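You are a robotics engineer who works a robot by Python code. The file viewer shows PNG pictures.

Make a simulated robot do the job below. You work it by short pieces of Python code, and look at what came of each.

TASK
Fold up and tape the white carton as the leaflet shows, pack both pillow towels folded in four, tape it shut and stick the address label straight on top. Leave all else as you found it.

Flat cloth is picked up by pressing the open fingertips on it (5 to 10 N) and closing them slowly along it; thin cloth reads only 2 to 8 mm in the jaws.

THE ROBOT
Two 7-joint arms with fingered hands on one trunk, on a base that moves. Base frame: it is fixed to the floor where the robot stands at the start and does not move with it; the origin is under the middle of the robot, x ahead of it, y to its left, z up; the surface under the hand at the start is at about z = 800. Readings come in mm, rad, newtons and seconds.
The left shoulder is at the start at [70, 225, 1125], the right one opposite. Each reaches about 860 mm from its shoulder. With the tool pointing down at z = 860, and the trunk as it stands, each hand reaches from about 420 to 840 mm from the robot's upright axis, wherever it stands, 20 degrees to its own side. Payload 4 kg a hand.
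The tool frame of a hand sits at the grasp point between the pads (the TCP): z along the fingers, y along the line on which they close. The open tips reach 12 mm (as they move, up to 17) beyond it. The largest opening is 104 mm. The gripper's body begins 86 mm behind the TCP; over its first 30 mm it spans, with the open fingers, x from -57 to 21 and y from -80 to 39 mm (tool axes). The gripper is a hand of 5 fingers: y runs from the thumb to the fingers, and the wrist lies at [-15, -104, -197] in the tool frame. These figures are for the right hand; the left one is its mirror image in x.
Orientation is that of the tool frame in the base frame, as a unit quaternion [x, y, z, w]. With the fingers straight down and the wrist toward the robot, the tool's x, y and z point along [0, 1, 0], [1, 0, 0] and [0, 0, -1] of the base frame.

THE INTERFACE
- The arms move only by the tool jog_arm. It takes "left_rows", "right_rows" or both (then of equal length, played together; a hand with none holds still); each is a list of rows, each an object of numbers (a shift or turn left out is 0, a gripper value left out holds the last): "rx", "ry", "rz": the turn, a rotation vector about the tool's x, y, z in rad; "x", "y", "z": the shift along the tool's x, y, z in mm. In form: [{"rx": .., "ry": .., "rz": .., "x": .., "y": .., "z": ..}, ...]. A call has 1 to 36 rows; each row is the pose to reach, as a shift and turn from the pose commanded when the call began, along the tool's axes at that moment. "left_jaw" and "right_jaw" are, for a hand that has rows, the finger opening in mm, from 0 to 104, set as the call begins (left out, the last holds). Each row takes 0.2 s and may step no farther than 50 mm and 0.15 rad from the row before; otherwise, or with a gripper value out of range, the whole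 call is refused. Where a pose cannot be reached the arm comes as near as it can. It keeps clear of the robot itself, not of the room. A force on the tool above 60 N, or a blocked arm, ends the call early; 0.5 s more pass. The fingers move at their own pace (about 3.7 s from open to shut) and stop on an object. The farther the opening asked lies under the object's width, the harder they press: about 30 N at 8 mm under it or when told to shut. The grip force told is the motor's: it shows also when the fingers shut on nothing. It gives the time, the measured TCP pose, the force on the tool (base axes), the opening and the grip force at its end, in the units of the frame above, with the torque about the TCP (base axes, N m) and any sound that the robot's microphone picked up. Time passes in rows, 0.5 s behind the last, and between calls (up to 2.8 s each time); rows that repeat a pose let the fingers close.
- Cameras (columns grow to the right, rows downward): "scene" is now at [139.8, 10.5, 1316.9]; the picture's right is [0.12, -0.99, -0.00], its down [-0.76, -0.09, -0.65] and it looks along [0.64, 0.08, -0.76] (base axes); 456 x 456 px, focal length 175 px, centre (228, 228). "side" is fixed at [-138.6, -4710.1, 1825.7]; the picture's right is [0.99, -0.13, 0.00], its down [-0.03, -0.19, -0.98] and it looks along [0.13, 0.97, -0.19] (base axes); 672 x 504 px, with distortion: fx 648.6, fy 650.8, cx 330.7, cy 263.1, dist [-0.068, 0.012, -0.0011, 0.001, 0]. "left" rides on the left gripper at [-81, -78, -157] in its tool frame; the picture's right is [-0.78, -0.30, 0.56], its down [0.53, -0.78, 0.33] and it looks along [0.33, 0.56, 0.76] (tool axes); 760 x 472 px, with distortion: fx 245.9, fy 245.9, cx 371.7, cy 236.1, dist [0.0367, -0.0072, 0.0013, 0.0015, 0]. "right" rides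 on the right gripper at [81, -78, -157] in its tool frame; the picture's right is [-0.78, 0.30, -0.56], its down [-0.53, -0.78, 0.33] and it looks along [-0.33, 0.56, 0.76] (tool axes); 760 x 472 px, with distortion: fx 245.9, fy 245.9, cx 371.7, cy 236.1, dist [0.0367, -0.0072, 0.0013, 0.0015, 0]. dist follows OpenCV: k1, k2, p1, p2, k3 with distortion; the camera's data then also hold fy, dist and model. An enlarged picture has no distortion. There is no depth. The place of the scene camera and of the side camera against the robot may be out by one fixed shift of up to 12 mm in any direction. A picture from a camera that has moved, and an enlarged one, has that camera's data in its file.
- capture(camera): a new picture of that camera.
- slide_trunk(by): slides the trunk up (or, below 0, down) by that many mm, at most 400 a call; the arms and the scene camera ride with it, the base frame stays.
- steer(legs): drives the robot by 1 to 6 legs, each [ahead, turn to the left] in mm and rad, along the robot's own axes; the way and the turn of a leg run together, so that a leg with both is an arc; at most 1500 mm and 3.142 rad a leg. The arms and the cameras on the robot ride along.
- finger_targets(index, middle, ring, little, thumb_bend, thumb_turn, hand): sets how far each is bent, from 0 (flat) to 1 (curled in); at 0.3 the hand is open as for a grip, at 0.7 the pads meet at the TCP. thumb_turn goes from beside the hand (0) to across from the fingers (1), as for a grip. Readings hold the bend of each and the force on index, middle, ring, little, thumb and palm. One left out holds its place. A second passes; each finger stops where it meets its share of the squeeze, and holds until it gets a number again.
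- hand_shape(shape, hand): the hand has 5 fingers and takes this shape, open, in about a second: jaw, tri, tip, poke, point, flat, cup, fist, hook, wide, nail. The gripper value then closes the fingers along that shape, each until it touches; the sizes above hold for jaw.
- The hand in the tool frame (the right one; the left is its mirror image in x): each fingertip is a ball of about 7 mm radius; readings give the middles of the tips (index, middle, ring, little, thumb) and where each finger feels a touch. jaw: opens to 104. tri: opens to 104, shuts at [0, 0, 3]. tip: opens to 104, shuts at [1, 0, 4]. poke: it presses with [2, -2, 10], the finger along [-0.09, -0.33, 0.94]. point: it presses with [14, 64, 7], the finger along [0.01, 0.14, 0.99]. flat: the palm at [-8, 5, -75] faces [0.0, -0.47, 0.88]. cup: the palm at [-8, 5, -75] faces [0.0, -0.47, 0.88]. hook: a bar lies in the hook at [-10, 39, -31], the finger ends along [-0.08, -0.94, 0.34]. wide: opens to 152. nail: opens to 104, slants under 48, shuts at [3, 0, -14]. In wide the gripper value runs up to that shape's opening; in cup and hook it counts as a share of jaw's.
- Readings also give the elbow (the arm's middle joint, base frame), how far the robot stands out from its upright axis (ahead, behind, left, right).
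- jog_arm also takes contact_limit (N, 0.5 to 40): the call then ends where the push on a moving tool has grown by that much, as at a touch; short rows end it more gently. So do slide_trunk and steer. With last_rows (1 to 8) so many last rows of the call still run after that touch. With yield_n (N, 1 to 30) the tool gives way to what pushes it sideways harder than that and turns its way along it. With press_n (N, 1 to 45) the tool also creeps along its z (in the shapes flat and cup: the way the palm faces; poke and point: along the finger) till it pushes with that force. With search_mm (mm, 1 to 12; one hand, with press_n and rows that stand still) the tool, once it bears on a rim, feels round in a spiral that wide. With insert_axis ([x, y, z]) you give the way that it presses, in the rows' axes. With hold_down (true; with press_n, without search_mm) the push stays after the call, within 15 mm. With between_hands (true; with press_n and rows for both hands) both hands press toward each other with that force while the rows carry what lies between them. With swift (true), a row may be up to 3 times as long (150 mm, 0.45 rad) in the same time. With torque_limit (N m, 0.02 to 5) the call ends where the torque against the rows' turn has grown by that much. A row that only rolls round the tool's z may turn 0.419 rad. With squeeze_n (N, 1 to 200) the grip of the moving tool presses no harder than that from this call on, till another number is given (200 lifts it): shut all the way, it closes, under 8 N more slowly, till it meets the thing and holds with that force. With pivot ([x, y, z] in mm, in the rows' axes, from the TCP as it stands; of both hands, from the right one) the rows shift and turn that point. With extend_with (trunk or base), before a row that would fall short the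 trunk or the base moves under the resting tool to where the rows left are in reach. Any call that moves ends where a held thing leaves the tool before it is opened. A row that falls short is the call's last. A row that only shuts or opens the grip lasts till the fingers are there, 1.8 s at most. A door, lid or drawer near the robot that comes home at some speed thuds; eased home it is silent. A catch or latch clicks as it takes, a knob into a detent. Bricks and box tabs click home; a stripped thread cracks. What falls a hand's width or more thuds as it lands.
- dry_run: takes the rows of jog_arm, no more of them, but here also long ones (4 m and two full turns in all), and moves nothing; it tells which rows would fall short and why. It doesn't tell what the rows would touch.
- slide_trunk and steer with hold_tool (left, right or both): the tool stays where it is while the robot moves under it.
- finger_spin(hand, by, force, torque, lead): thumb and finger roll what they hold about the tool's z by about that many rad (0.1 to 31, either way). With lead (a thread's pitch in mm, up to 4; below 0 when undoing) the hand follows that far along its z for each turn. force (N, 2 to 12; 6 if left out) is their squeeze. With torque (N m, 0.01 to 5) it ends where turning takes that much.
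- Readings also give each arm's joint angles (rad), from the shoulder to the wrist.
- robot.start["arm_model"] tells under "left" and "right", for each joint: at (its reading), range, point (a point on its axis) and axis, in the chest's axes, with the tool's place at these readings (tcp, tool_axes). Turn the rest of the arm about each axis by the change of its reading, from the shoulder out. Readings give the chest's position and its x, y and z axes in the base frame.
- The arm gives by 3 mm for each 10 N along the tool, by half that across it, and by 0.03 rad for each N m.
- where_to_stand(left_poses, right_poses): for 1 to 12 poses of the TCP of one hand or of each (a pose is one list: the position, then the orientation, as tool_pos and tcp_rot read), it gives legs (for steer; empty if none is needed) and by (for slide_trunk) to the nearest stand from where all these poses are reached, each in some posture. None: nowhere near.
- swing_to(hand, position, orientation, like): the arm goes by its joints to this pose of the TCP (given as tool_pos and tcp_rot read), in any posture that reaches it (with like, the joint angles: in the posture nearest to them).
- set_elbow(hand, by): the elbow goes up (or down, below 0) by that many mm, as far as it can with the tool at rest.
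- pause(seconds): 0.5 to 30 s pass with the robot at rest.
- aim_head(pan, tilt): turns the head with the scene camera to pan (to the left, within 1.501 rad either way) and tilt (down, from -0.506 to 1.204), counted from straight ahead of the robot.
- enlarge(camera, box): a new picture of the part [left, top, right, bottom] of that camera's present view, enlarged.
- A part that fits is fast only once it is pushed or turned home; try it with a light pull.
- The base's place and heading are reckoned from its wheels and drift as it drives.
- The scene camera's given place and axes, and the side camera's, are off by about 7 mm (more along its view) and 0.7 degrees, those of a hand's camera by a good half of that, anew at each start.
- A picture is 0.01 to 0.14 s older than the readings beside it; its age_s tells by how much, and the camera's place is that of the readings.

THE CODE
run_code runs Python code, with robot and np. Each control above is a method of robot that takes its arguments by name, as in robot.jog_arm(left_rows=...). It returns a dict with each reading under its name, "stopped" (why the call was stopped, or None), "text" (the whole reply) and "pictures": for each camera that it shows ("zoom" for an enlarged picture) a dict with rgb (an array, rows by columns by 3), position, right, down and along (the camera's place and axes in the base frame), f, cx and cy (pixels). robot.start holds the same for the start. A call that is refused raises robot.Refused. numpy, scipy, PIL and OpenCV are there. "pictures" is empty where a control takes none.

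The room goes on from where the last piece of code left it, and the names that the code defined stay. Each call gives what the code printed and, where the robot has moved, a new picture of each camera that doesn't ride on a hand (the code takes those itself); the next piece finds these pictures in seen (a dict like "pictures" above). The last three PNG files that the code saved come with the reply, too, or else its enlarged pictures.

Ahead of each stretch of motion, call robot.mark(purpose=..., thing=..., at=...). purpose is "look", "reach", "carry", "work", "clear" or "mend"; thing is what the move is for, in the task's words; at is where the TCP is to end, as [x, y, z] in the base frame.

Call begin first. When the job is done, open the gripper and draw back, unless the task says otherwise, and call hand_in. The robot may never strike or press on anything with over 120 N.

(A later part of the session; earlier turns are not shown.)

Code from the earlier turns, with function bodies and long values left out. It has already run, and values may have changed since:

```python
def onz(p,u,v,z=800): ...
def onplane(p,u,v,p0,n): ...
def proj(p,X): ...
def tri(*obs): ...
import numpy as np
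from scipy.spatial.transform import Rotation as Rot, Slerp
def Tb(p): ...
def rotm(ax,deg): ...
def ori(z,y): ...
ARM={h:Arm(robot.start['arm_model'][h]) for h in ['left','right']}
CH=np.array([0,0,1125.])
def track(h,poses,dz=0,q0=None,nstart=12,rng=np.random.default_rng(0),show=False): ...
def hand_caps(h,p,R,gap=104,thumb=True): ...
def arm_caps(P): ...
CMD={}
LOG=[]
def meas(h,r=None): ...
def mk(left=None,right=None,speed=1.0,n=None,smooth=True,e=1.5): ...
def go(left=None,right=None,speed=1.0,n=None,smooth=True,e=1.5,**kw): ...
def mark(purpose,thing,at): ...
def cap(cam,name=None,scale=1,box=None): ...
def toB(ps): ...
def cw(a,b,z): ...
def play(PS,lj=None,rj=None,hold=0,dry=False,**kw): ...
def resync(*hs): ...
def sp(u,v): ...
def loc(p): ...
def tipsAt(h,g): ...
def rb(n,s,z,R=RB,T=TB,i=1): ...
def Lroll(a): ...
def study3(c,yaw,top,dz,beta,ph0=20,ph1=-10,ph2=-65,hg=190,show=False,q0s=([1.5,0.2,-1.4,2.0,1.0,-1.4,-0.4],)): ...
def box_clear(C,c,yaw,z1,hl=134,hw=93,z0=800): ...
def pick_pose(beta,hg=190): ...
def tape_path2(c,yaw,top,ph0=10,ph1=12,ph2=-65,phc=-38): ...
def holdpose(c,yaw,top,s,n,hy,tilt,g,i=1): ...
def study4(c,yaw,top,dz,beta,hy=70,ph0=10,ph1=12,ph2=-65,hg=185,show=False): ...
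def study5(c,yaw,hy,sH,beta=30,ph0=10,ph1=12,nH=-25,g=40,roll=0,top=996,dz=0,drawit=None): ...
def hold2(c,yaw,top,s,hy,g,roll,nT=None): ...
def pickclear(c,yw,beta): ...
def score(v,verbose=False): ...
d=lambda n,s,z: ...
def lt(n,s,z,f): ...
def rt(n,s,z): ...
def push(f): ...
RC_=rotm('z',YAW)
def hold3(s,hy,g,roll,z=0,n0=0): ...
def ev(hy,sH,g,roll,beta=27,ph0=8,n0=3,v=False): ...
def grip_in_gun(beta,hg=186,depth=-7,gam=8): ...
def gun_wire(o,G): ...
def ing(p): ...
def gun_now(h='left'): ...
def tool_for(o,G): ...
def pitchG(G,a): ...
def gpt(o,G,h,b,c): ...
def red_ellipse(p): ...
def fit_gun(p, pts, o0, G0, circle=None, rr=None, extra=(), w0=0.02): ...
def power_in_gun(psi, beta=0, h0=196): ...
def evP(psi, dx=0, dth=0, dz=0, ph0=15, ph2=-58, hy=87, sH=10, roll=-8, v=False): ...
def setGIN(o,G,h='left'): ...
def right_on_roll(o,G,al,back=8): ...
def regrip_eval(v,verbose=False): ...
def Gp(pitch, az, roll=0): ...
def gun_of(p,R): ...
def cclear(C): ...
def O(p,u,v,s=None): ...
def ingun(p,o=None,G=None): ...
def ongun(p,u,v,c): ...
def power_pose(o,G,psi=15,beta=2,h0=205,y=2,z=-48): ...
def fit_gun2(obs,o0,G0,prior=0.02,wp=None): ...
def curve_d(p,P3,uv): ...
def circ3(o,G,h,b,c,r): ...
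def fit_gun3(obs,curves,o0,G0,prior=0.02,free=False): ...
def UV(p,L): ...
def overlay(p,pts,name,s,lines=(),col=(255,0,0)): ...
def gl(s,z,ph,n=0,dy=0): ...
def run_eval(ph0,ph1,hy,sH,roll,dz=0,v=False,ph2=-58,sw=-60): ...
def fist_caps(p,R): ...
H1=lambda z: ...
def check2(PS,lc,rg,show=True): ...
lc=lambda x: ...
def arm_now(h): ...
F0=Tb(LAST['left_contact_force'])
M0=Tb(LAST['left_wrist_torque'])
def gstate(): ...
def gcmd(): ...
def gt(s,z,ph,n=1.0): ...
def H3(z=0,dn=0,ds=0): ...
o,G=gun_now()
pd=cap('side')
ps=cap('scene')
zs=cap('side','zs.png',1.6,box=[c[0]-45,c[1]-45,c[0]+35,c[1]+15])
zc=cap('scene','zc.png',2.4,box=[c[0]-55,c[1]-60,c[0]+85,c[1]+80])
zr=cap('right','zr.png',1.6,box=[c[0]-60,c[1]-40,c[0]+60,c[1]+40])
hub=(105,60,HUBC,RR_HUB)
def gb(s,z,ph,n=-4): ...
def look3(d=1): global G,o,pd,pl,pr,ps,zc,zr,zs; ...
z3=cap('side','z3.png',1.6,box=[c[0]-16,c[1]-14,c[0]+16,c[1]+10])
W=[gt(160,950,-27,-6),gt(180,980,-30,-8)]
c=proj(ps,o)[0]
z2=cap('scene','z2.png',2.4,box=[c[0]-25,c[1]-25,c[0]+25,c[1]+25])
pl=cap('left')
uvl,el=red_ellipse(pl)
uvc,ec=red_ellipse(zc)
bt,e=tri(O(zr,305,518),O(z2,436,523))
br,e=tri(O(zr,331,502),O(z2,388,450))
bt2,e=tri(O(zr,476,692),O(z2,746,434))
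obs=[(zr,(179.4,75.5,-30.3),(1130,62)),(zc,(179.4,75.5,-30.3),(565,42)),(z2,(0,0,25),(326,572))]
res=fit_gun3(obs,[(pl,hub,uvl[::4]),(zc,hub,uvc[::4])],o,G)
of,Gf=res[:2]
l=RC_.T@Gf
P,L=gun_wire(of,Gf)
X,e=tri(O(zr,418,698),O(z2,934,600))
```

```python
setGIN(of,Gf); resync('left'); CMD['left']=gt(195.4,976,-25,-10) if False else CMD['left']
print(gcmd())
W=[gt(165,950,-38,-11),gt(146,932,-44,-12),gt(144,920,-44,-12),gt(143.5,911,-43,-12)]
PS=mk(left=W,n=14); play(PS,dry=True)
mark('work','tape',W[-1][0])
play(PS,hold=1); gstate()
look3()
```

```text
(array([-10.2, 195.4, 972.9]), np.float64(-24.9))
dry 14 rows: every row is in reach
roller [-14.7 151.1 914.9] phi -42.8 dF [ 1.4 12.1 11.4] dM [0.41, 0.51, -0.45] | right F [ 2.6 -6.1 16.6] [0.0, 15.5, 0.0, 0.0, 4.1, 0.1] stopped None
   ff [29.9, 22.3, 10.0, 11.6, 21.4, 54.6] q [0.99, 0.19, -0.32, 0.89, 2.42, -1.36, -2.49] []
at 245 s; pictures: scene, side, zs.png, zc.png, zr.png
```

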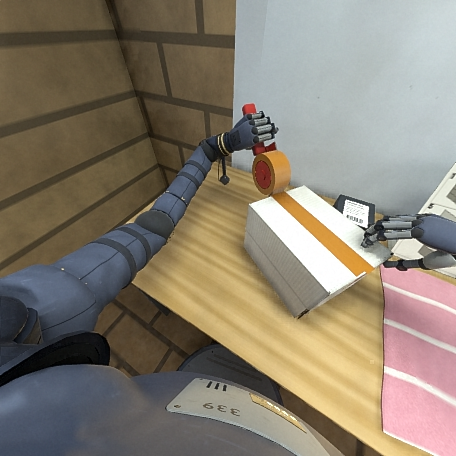

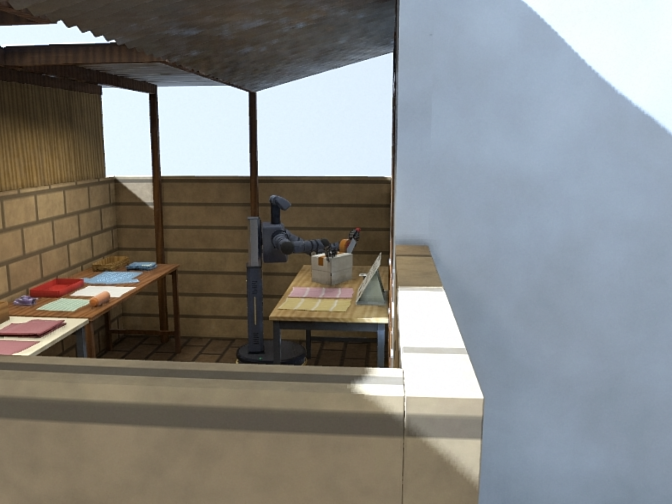

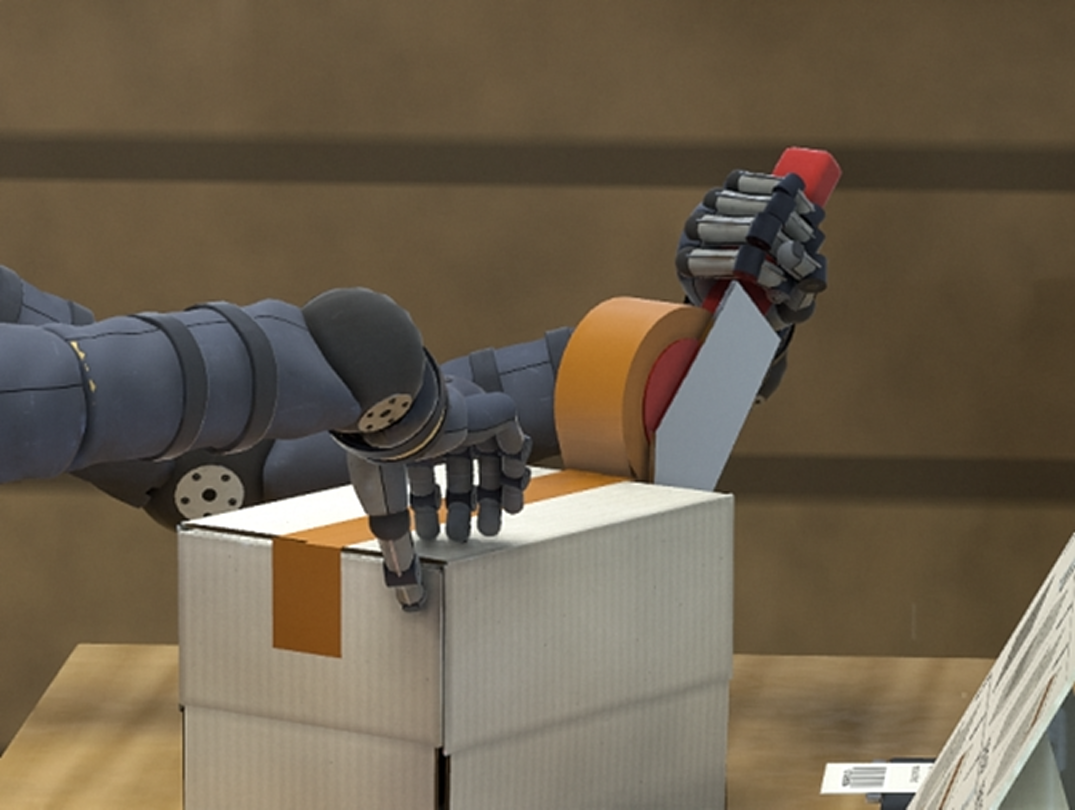

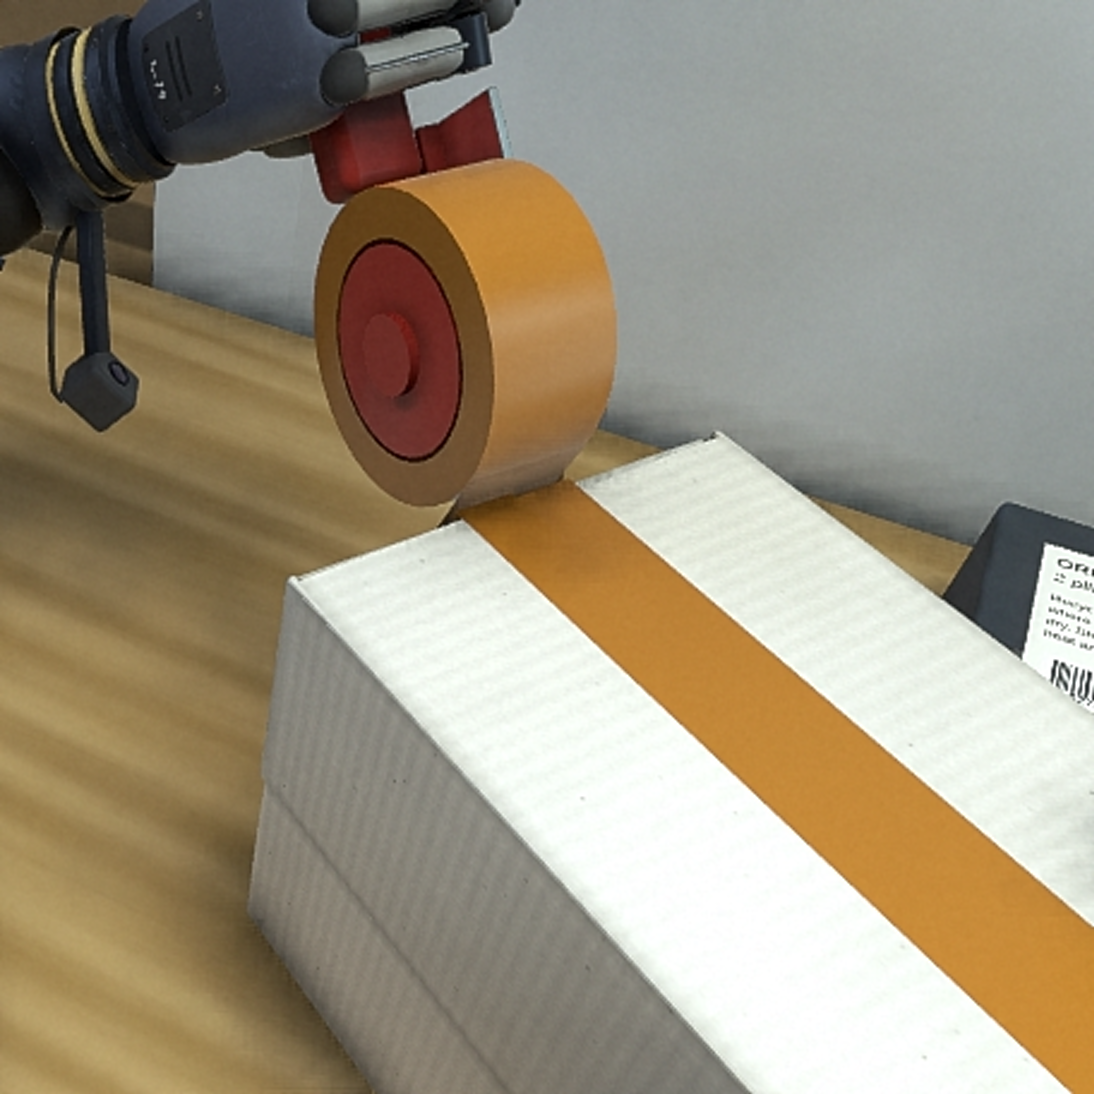

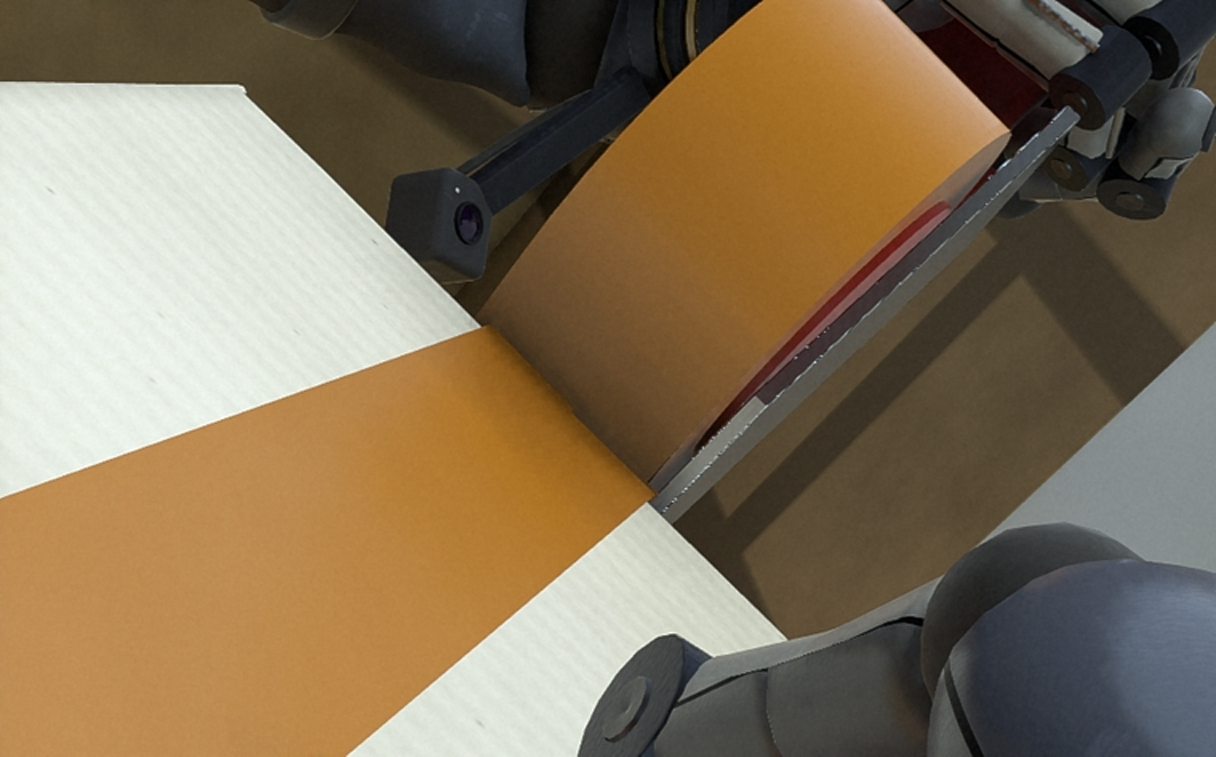

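```python
p,R=meas('left'); pc,Rc=CMD['left']
print('tcp',loc(p).round(1),'give',(RC_.T@(p-pc)).round(2),'rot',(RC_.T@Rot.from_matrix(R@Rc.T).as_rotvec()).round(4),'tool z',(RC_.T@R[:,2]).round(2))
for r in LOG[-12:]:
    oo,GG2=gun_of(*meas('left',r))
    print(r['t'],loc(meas('left',r)[0]).round(0),(RC_.T@Tb(r['left_contact_force'])).round(1),np.round(RC_.T@Tb(r['left_wrist_torque']),2),'R',(RC_.T@Tb(r['right_contact_force'])).round(1),[l for l in r['text'].split('\n') if 'heard' in l])
print(RC_.T@F0,RC_.T@M0)
pl=cap('left','l.png',1.5); uvl,el=red_ellipse(pl); uvc,ec=red_ellipse(zc)
obs=[(zs,(179.4,75.5,-30.3),(735,279)),(zr,(179.4,75.5,-30.3),(1072,110)),(zc,(179.4,75.5,-30.3),(494,88)),(zs,(186.6,18.4,-31),(779,338)),(zs,(75.6,72.6,-31),(656,432))]
res=fit_gun3(obs,[(pl,hub,uvl[::4]),(zc,hub,uvc[::4])],o,G); o2,G2=res[:2]; print(res[2:])
l=RC_.T@G2; print(loc(o2).round(1),np.degrees(np.arctan2(l[1,0],-l[2,0])),'edge in gun',ingun(cw(10,133,995),o2,G2))
print(el)
```

```text
tcp [  53.3  251.1 1101. ] give [-1.9  6.3  4.3] rot [ 0. -0. -0.] tool z [ 1.  -0.2  0.1]
218.7 [  61. -155. 1205.] [-1.4 -5.6 -0.3] [0.2 0.2 0.5] R [ 1.9 -0.3  0.5] []
221.4 [  61. -156. 1205.] [ 2.  -3.6 -1.8] [-0.   0.1 -0. ] R [ 2.8 -0.5  1. ] []
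222.5 [  60. -157. 1205.] [-0.4 -2.6 -1.4] [0.  0.1 0.1] R [ 3.7 -5.7 11.5] []
226.3 [  65.  102. 1215.] [-1.5 -5.8 10.7] [-0.1  0.9  0.5] R [ 3.2 -4.7 14.2] ['heard: rip, rip, rip']
229.0 [  65.  276. 1140.] [ 0.4 -3.1  8.7] [-1.8  1.   0. ] R [ 2.6 -5.6 15.4] ['heard: rip']
231.4 [  66.  288. 1131.] [-0.7 -0.7 -0.3] [0.2 0.5 0. ] R [ 2.5 -4.9 14.4] []
232.8 [  63.  282. 1140.] [ 1.2  2.7 -0.8] [ 0.6  0.3 -0.2] R [ 1.2 -6.1 14.4] ['heard: rip']
235.3 [  62.  280. 1093.] [-0.2  4.   3.3] [ 1.   0.6 -0.2] R [ 2.2 -6.1 14.9] ['heard: rip']
237.7 [  62.  218. 1132.] [ 1.8 12.5  8.2] [ 1.3  0.6 -0.9] R [ 2.5 -7.6 14.9] []
239.3 [  61.  176. 1150.] [ 2.3 10.2  8.8] [ 1.5  0.8 -0.9] R [ 2.2 -8.9 14.4] []
242.1 [  61.  235. 1179.] [-1.1 -3.6 -2.4] [-0.1  0.1  0.3] R [ 3.2 -4.4 15.5] []
245.4 [  53.  251. 1101.] [0.  9.9 9.8] [ 0.4  0.8 -0.3] R [ 2.6 -6.1 16.6] []
[-1.4 -2.2 -1.6] [-0.   0.3  0.1]
(array([-5.3,  3.5, -0.2, -3.6, -7.6,  3.4]), array([0.6, 4.9, 1.8, 1.8, 2.4]), np.float64(0.9))
[-13.3 142.8 918.2] -46.469503206737976 edge in gun [ 45.9  62.2 -23.7]
((430.7795715332031, 77.95816040039062), (59.13723373413086, 185.2774658203125), 49.142295837402344)
at 245 s; pictures: l.png
```

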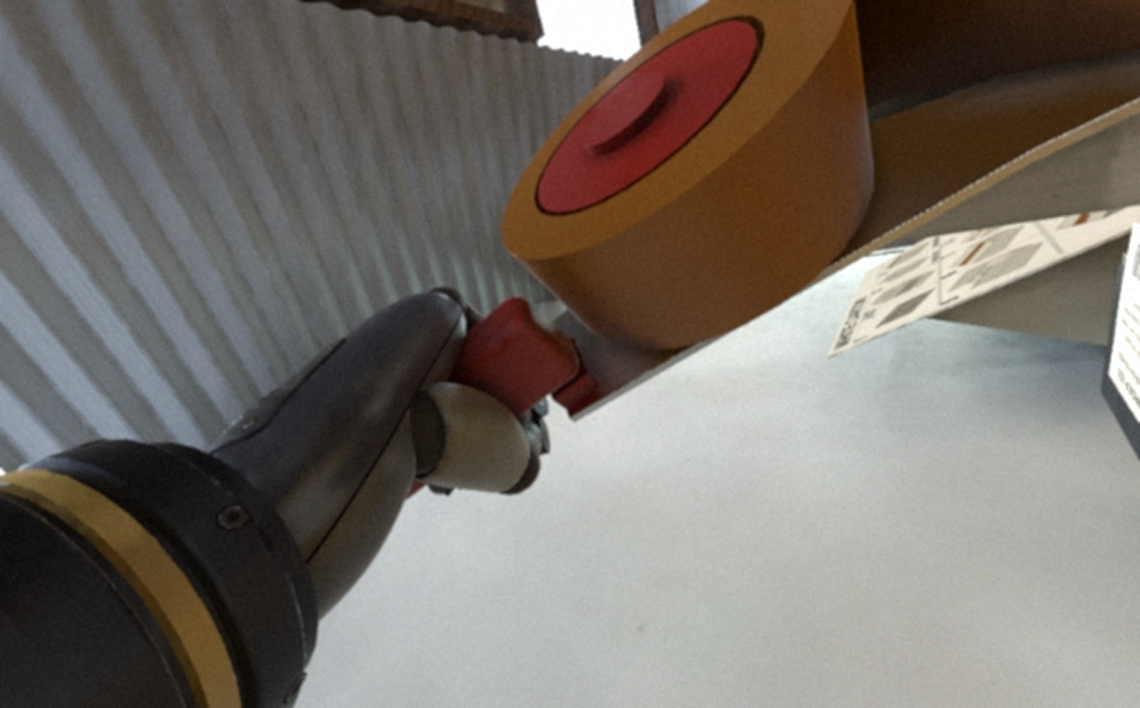

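```python
W=[gt(165,930,-42,-12),gt(188,966,-38,-12)]
mark('clear','tape gun',W[-1][0])
go(left=W,n=7,hold=1); gstate()
look3()
c=proj(ps,o)[0]; z2=cap('scene','z2.png',2.4,box=[c[0]-25,c[1]-25,c[0]+25,c[1]+25]); z2['S']=2.4
```

```text
roller [-11.7 188.6 965.8] phi -38.0 dF [ 0.4 -0.8 -2.9] dM [-0.21, -0.41, -0.04] | right F [ 3.2 -4.9 14.2] [0.0, 13.8, 0.1, 0.0, 3.8, 0.0] stopped None
   ff [28.8, 21.7, 11.0, 13.5, 20.7, 53.4] q [1.16, 0.22, -0.35, 0.77, 2.41, -1.41, -2.48] []
at 247 s; pictures: scene, side, zc.png, zr.png, z2.png
```

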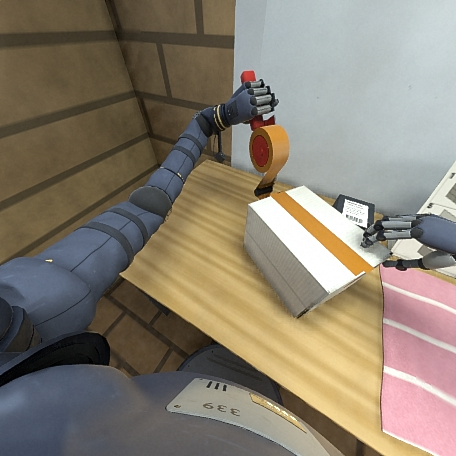

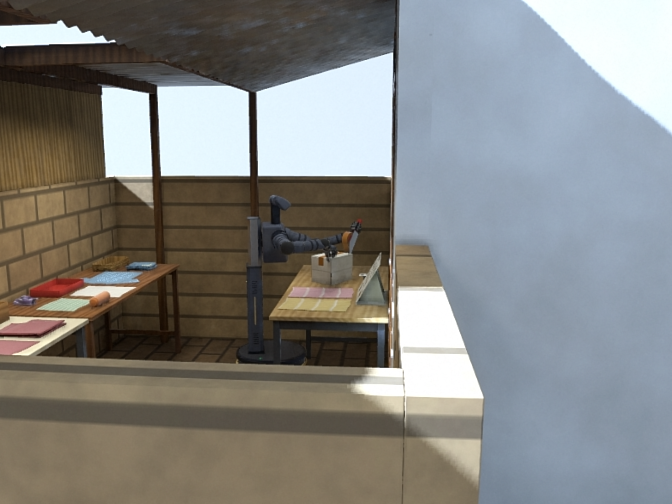

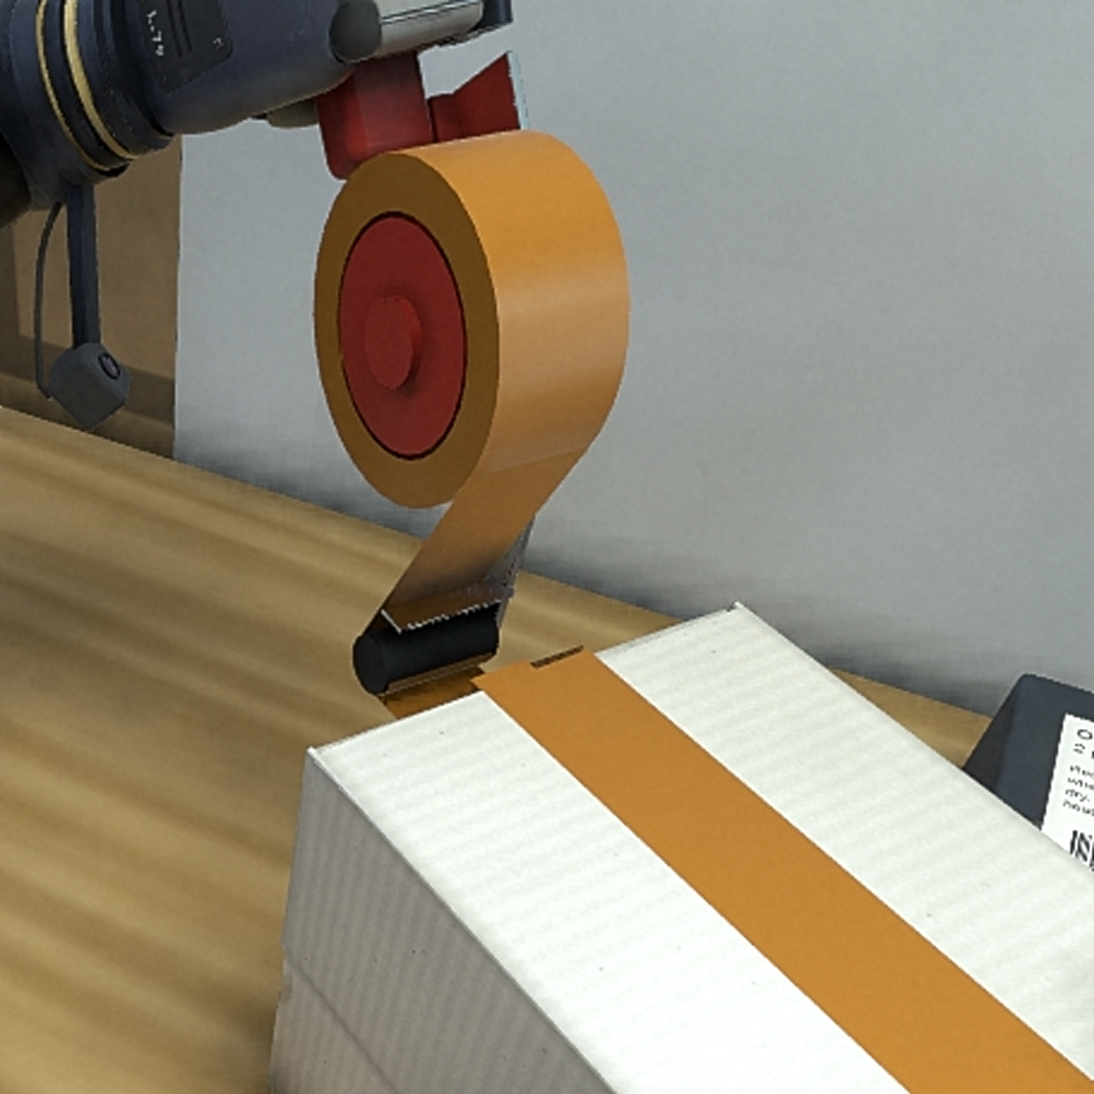

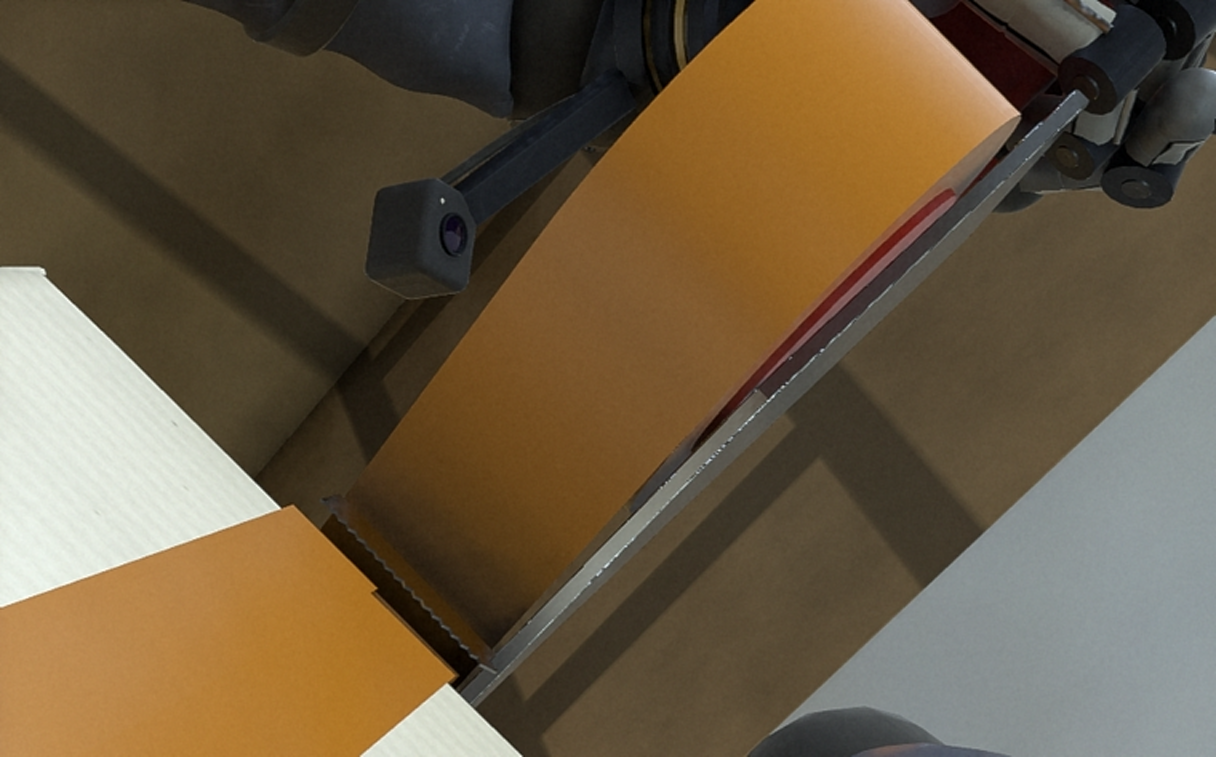

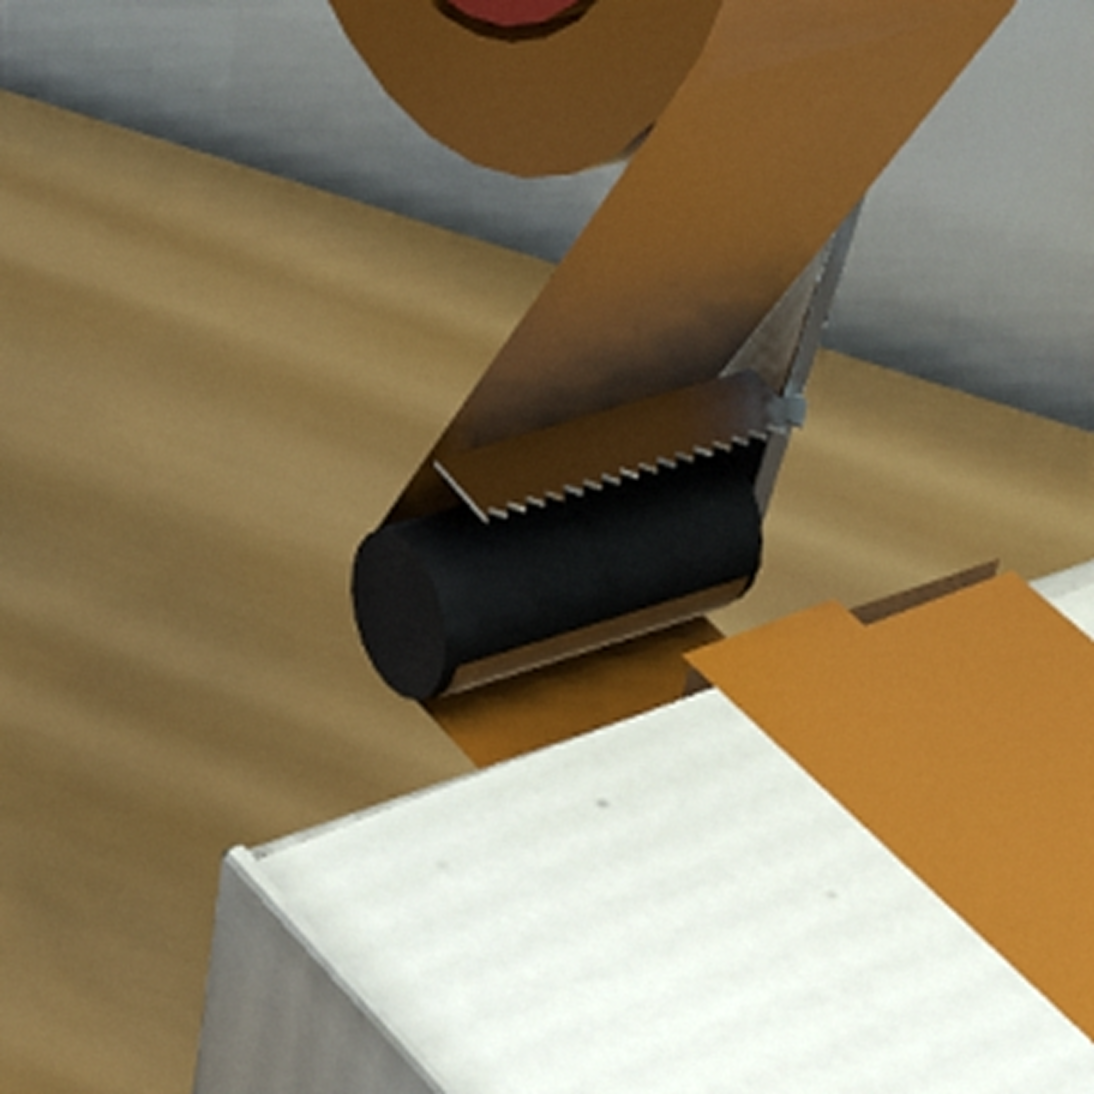

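```python
print('span',[ingun(onplane(*O(z2,*x),gpt(o,G,0,0,24),G[:,2]),o,G).tolist() for x in ((398,617),(415,700),(479,768),(487,521))])
W=[gt(160,948,-41,-12),gt(146,943,-41,-12),gt(134,942,-40.5,-12)]
PS=mk(left=W,n=10)
mark('work','tape',W[-1][0])
play(PS,hold=2); gstate()
p,R=meas('left'); pc,Rc=CMD['left']; print('tcp',loc(p).round(1),'give',(RC_.T@(p-pc)).round(2))
look3()
```

```text
span [[-1.2, -4.7, 24.0], [-13.0, -5.1, 24.0], [-22.7, 8.1, 24.0], [10.6, 24.0, 24.0]]
roller [-12.9 144.6 939.7] phi -38.5 dF [ 2.8 11.3  2.8] dM [1.24, 0.01, -0.7] | right F [ 3.3 -5.4 13.2] [0.0, 13.2, 0.1, 0.0, 3.9, 0.0] stopped None
   ff [28.6, 22.4, 10.7, 13.3, 29.9, 50.5] q [1.0, 0.21, -0.34, 1.03, 2.38, -1.29, -2.44] ['heard: snap']
tcp [  54.   230.7 1133. ] give [-1.2  3.7  1.1]
at 250 s; pictures: scene, side, zs.png, zc.png, zr.png
```

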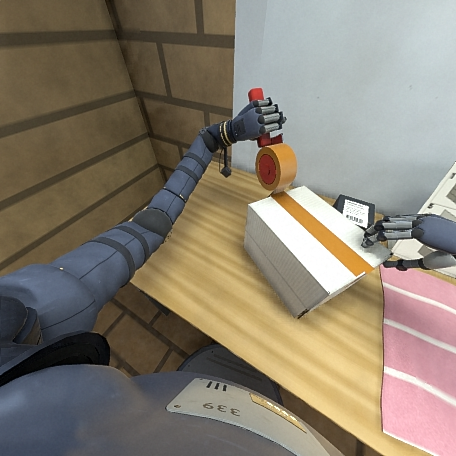

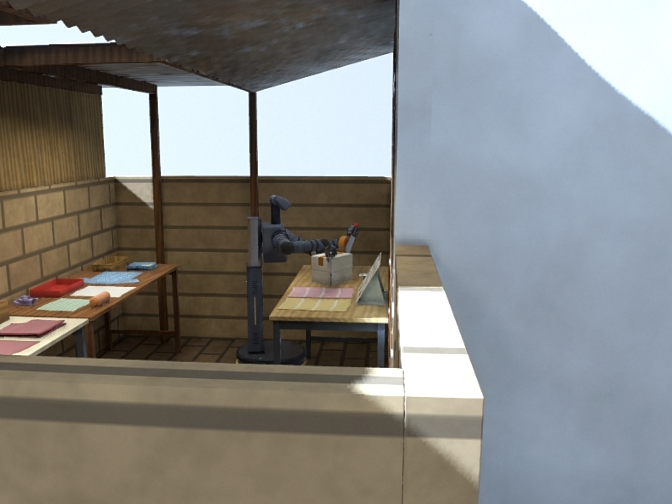

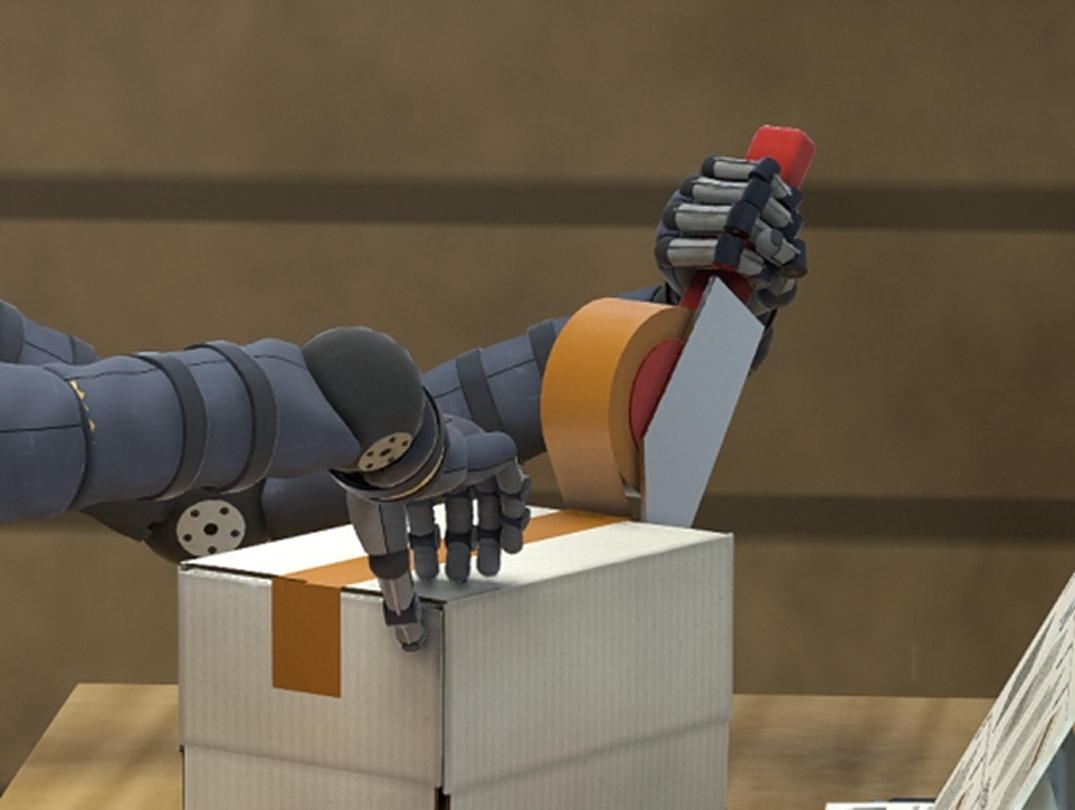

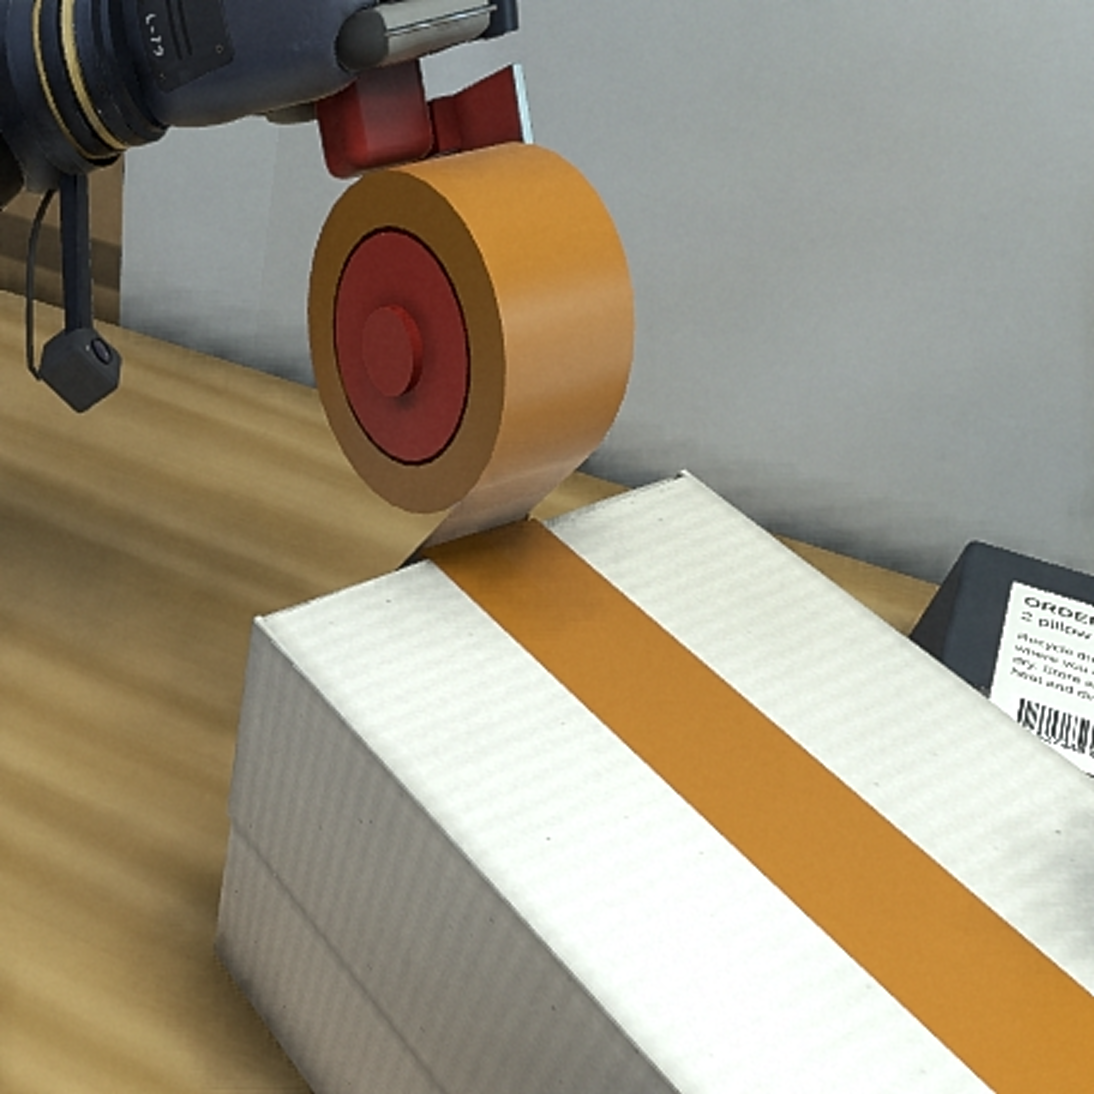

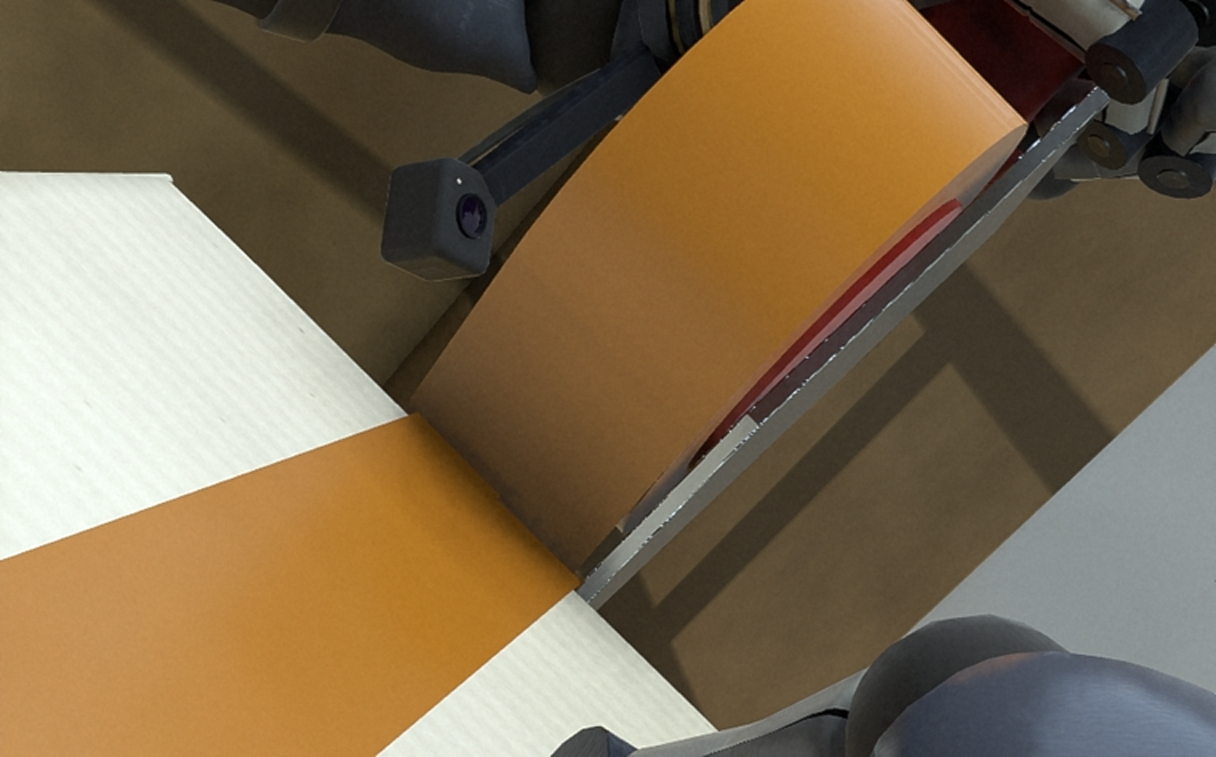

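```python
print(ARM['left'].rg.round(2).tolist(),ARM['right'].rg.round(2).tolist(),CH)
ps=cap('scene','s.png',2.4)
```

```text
[[-1.15, 2.97], [-0.4, 2.57], [-2.57, 2.57], [0.03, 2.51], [-2.86, 2.86], [-2.01, 2.01], [-3.0, 3.0]] [[-1.15, 2.97], [-0.4, 2.57], [-2.57, 2.57], [0.03, 2.51], [-2.86, 2.86], [-2.01, 2.01], [-3.0, 3.0]] [   0.    0. 1125.]
at 250 s; pictures: s.png
```

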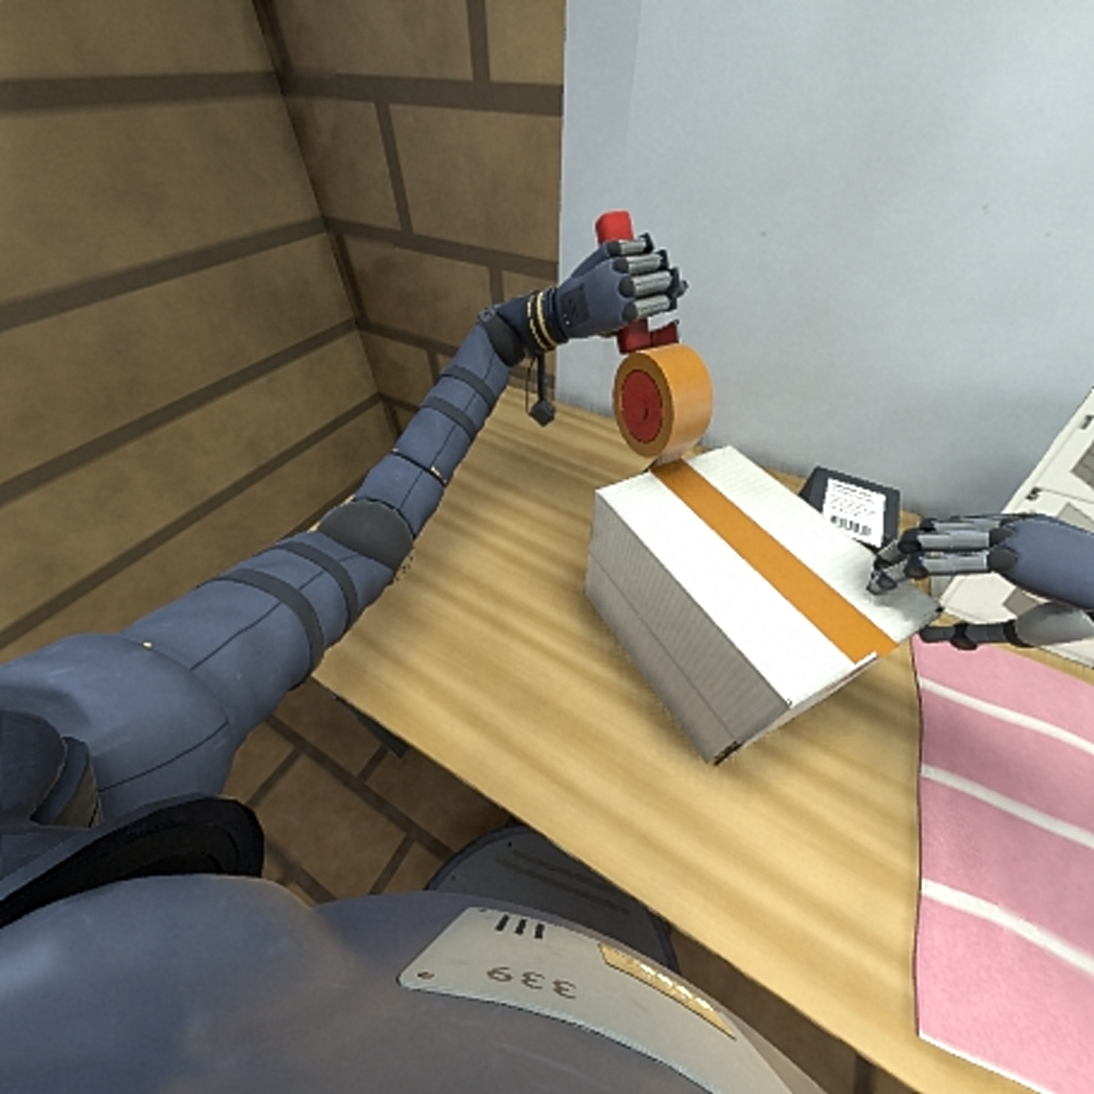

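```python
print([onz(ps,*x).round() for x in ((203,160),(118,272),(160,215))])
# carton now
pr=cap('right'); 
for nm,x in (('farL',(595,490)),('farR',(728,446)),('nearL',(789,708)),('nearR',(938,612))):
    print(nm,onz(*O(ps,*x),994).round(1),loc(onz(*O(ps,*x),994)).round(1))
def clamp(h,c,yaw,ang,half=133.5,roll=0,g=50):
    # axis (right->left) at table yaw; ang = direction of the wrist round the axis: 0 toward robot side, 90 above
    a=rotm('z',yaw)@[1,0,0]; f=rotm('z',yaw-90)@[1,0,0]; s=1 if h=='left' else -1
    w=-f*np.cos(np.radians(ang))+np.array([0,0,1.])*np.sin(np.radians(ang))
    R=ori(-s*a,-w)@Rot.from_euler('y',roll*s,degrees=True).as_matrix()
    T=tipsAt(h,g); i=int((T[:4]@R.T@(-s*a)).argmax()); mid=(T[i]+T[4])/2
    return np.array(c,float)+s*a*(half+7.3)-R@mid,R
def flip_path(h,c0,y0,c1,y1,a0,da,n=19,zt=1010,**kw):
    out=[]
    for t in np.linspace(0,1,n):
        u=t*t*(3-2*t); c=np.array(c0)*(1-u)+np.array(c1)*u; c[2]=c0[2]*(1-t)+c1[2]*t+(zt-(c0[2]+c1[2])/2)*np.sin(np.pi*t)**0.7
        out.append(clamp(h,c,y0+(y1-y0)*u,a0+da*np.clip((t-.05)/.9,0,1),**kw))
    return out
def low(h,ps_,PP,g=50):
    m=1e9
    for (p,R),P in zip(ps_,PP):
        for a,b,r in hand_caps(h,p,R,g)+arm_caps([Tb(x) for x in P]):
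            for t in np.linspace(0,1,5):
                x=a+(b-a)*t; d=np.hypot(max(178-x[0],0),max(x[2]-800,0)) if x[2]>800 or x[0]<178 else x[2]-800
                m=min(m,d-r)
    return m
c0=np.r_[cw(-5,-1,0)[:2],936]; c1=np.array([420,10,858.])
import time; t0=time.time()
for h in ('left','right'):
    for a0,da in ((-40,180),(-25,180),(180,-180),(200,-180)):
        P_=flip_path(h,c0,56.7,c1,90,a0,da,n=13)
        Q,E,PP,m=track(h,toB(P_),nstart=6)
        print(h,a0,da,'err',E.max().round(1),'margin',round(m,2),'low',round(low(h,P_,PP)),Q[0].round(2).tolist(),Q[-1].round(2).tolist())
print(time.time()-t0)
```

```text
[array([856., 617., 800.]), array([180., 462., 800.]), array([424., 523., 800.])]
farL [453.7 176.1 994. ] [-104.2  132.5  994. ]
farR [604.6  71.4 994. ] [ 79.5 131.8 994. ]
nearL [313.7 -45.1 994. ] [ -94.1 -129.1  994. ]
nearR [ 462.  -142.3  994. ] [  83.2 -125.1  994. ]
left -40 180 err 0.1 margin 0.27 low 6 [0.94, 0.1, -0.59, 0.49, 2.48, -1.74, -0.76] [0.97, 0.65, -1.19, 1.36, 2.28, -1.61, 2.41]
left -25 180 err 0.1 margin 0.3 low -17 [0.88, 0.21, -0.64, 0.74, 2.44, -1.54, -0.46] [1.01, 0.6, -1.29, 1.23, 2.43, -1.71, 2.54]
left 180 -180 err 431.5 margin 0.03 low 1 [1.47, 0.24, -1.85, 0.06, 2.83, -1.98, 2.65] [0.06, 0.64, -0.42, 1.84, 2.14, -0.64, 0.04]
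left 200 -180 err 489.3 margin 0.03 low -7 [1.54, 0.32, -2.44, 0.44, 2.83, -1.96, 2.97] [0.29, 0.89, -0.74, 1.92, 2.07, -0.45, 0.56]
right -40 180 err 96.2 margin 0.03 low 6 [-0.79, -0.01, 0.2, 2.36, -0.63, 0.55, 1.83] [0.25, 1.14, -0.51, 1.74, 2.3, -1.46, 2.44]
right -25 180 err 113.9 margin 0.03 low -17 [-0.87, 0.49, -0.06, 2.45, 0.88, 0.39, 0.58] [0.34, 1.09, -0.62, 1.64, 2.41, -1.58, 2.59]
right 180 -180 err 8.9 margin 0.03 low -7 [-0.66, 1.16, 0.2, 2.19, 2.72, -0.94, 2.91] [-0.45, 0.19, 0.44, 2.06, 1.84, -1.01, 0.15]
right 200 -180 err 0.2 margin 0.03 low -7 [0.82, 1.53, -1.62, 2.12, -2.82, -1.03, 2.44] [0.76, 1.53, -1.71, 2.15, -1.97, -0.53, -1.5]
2.3067615032196045
at 250 s; pictures: none, as the robot has not moved
```

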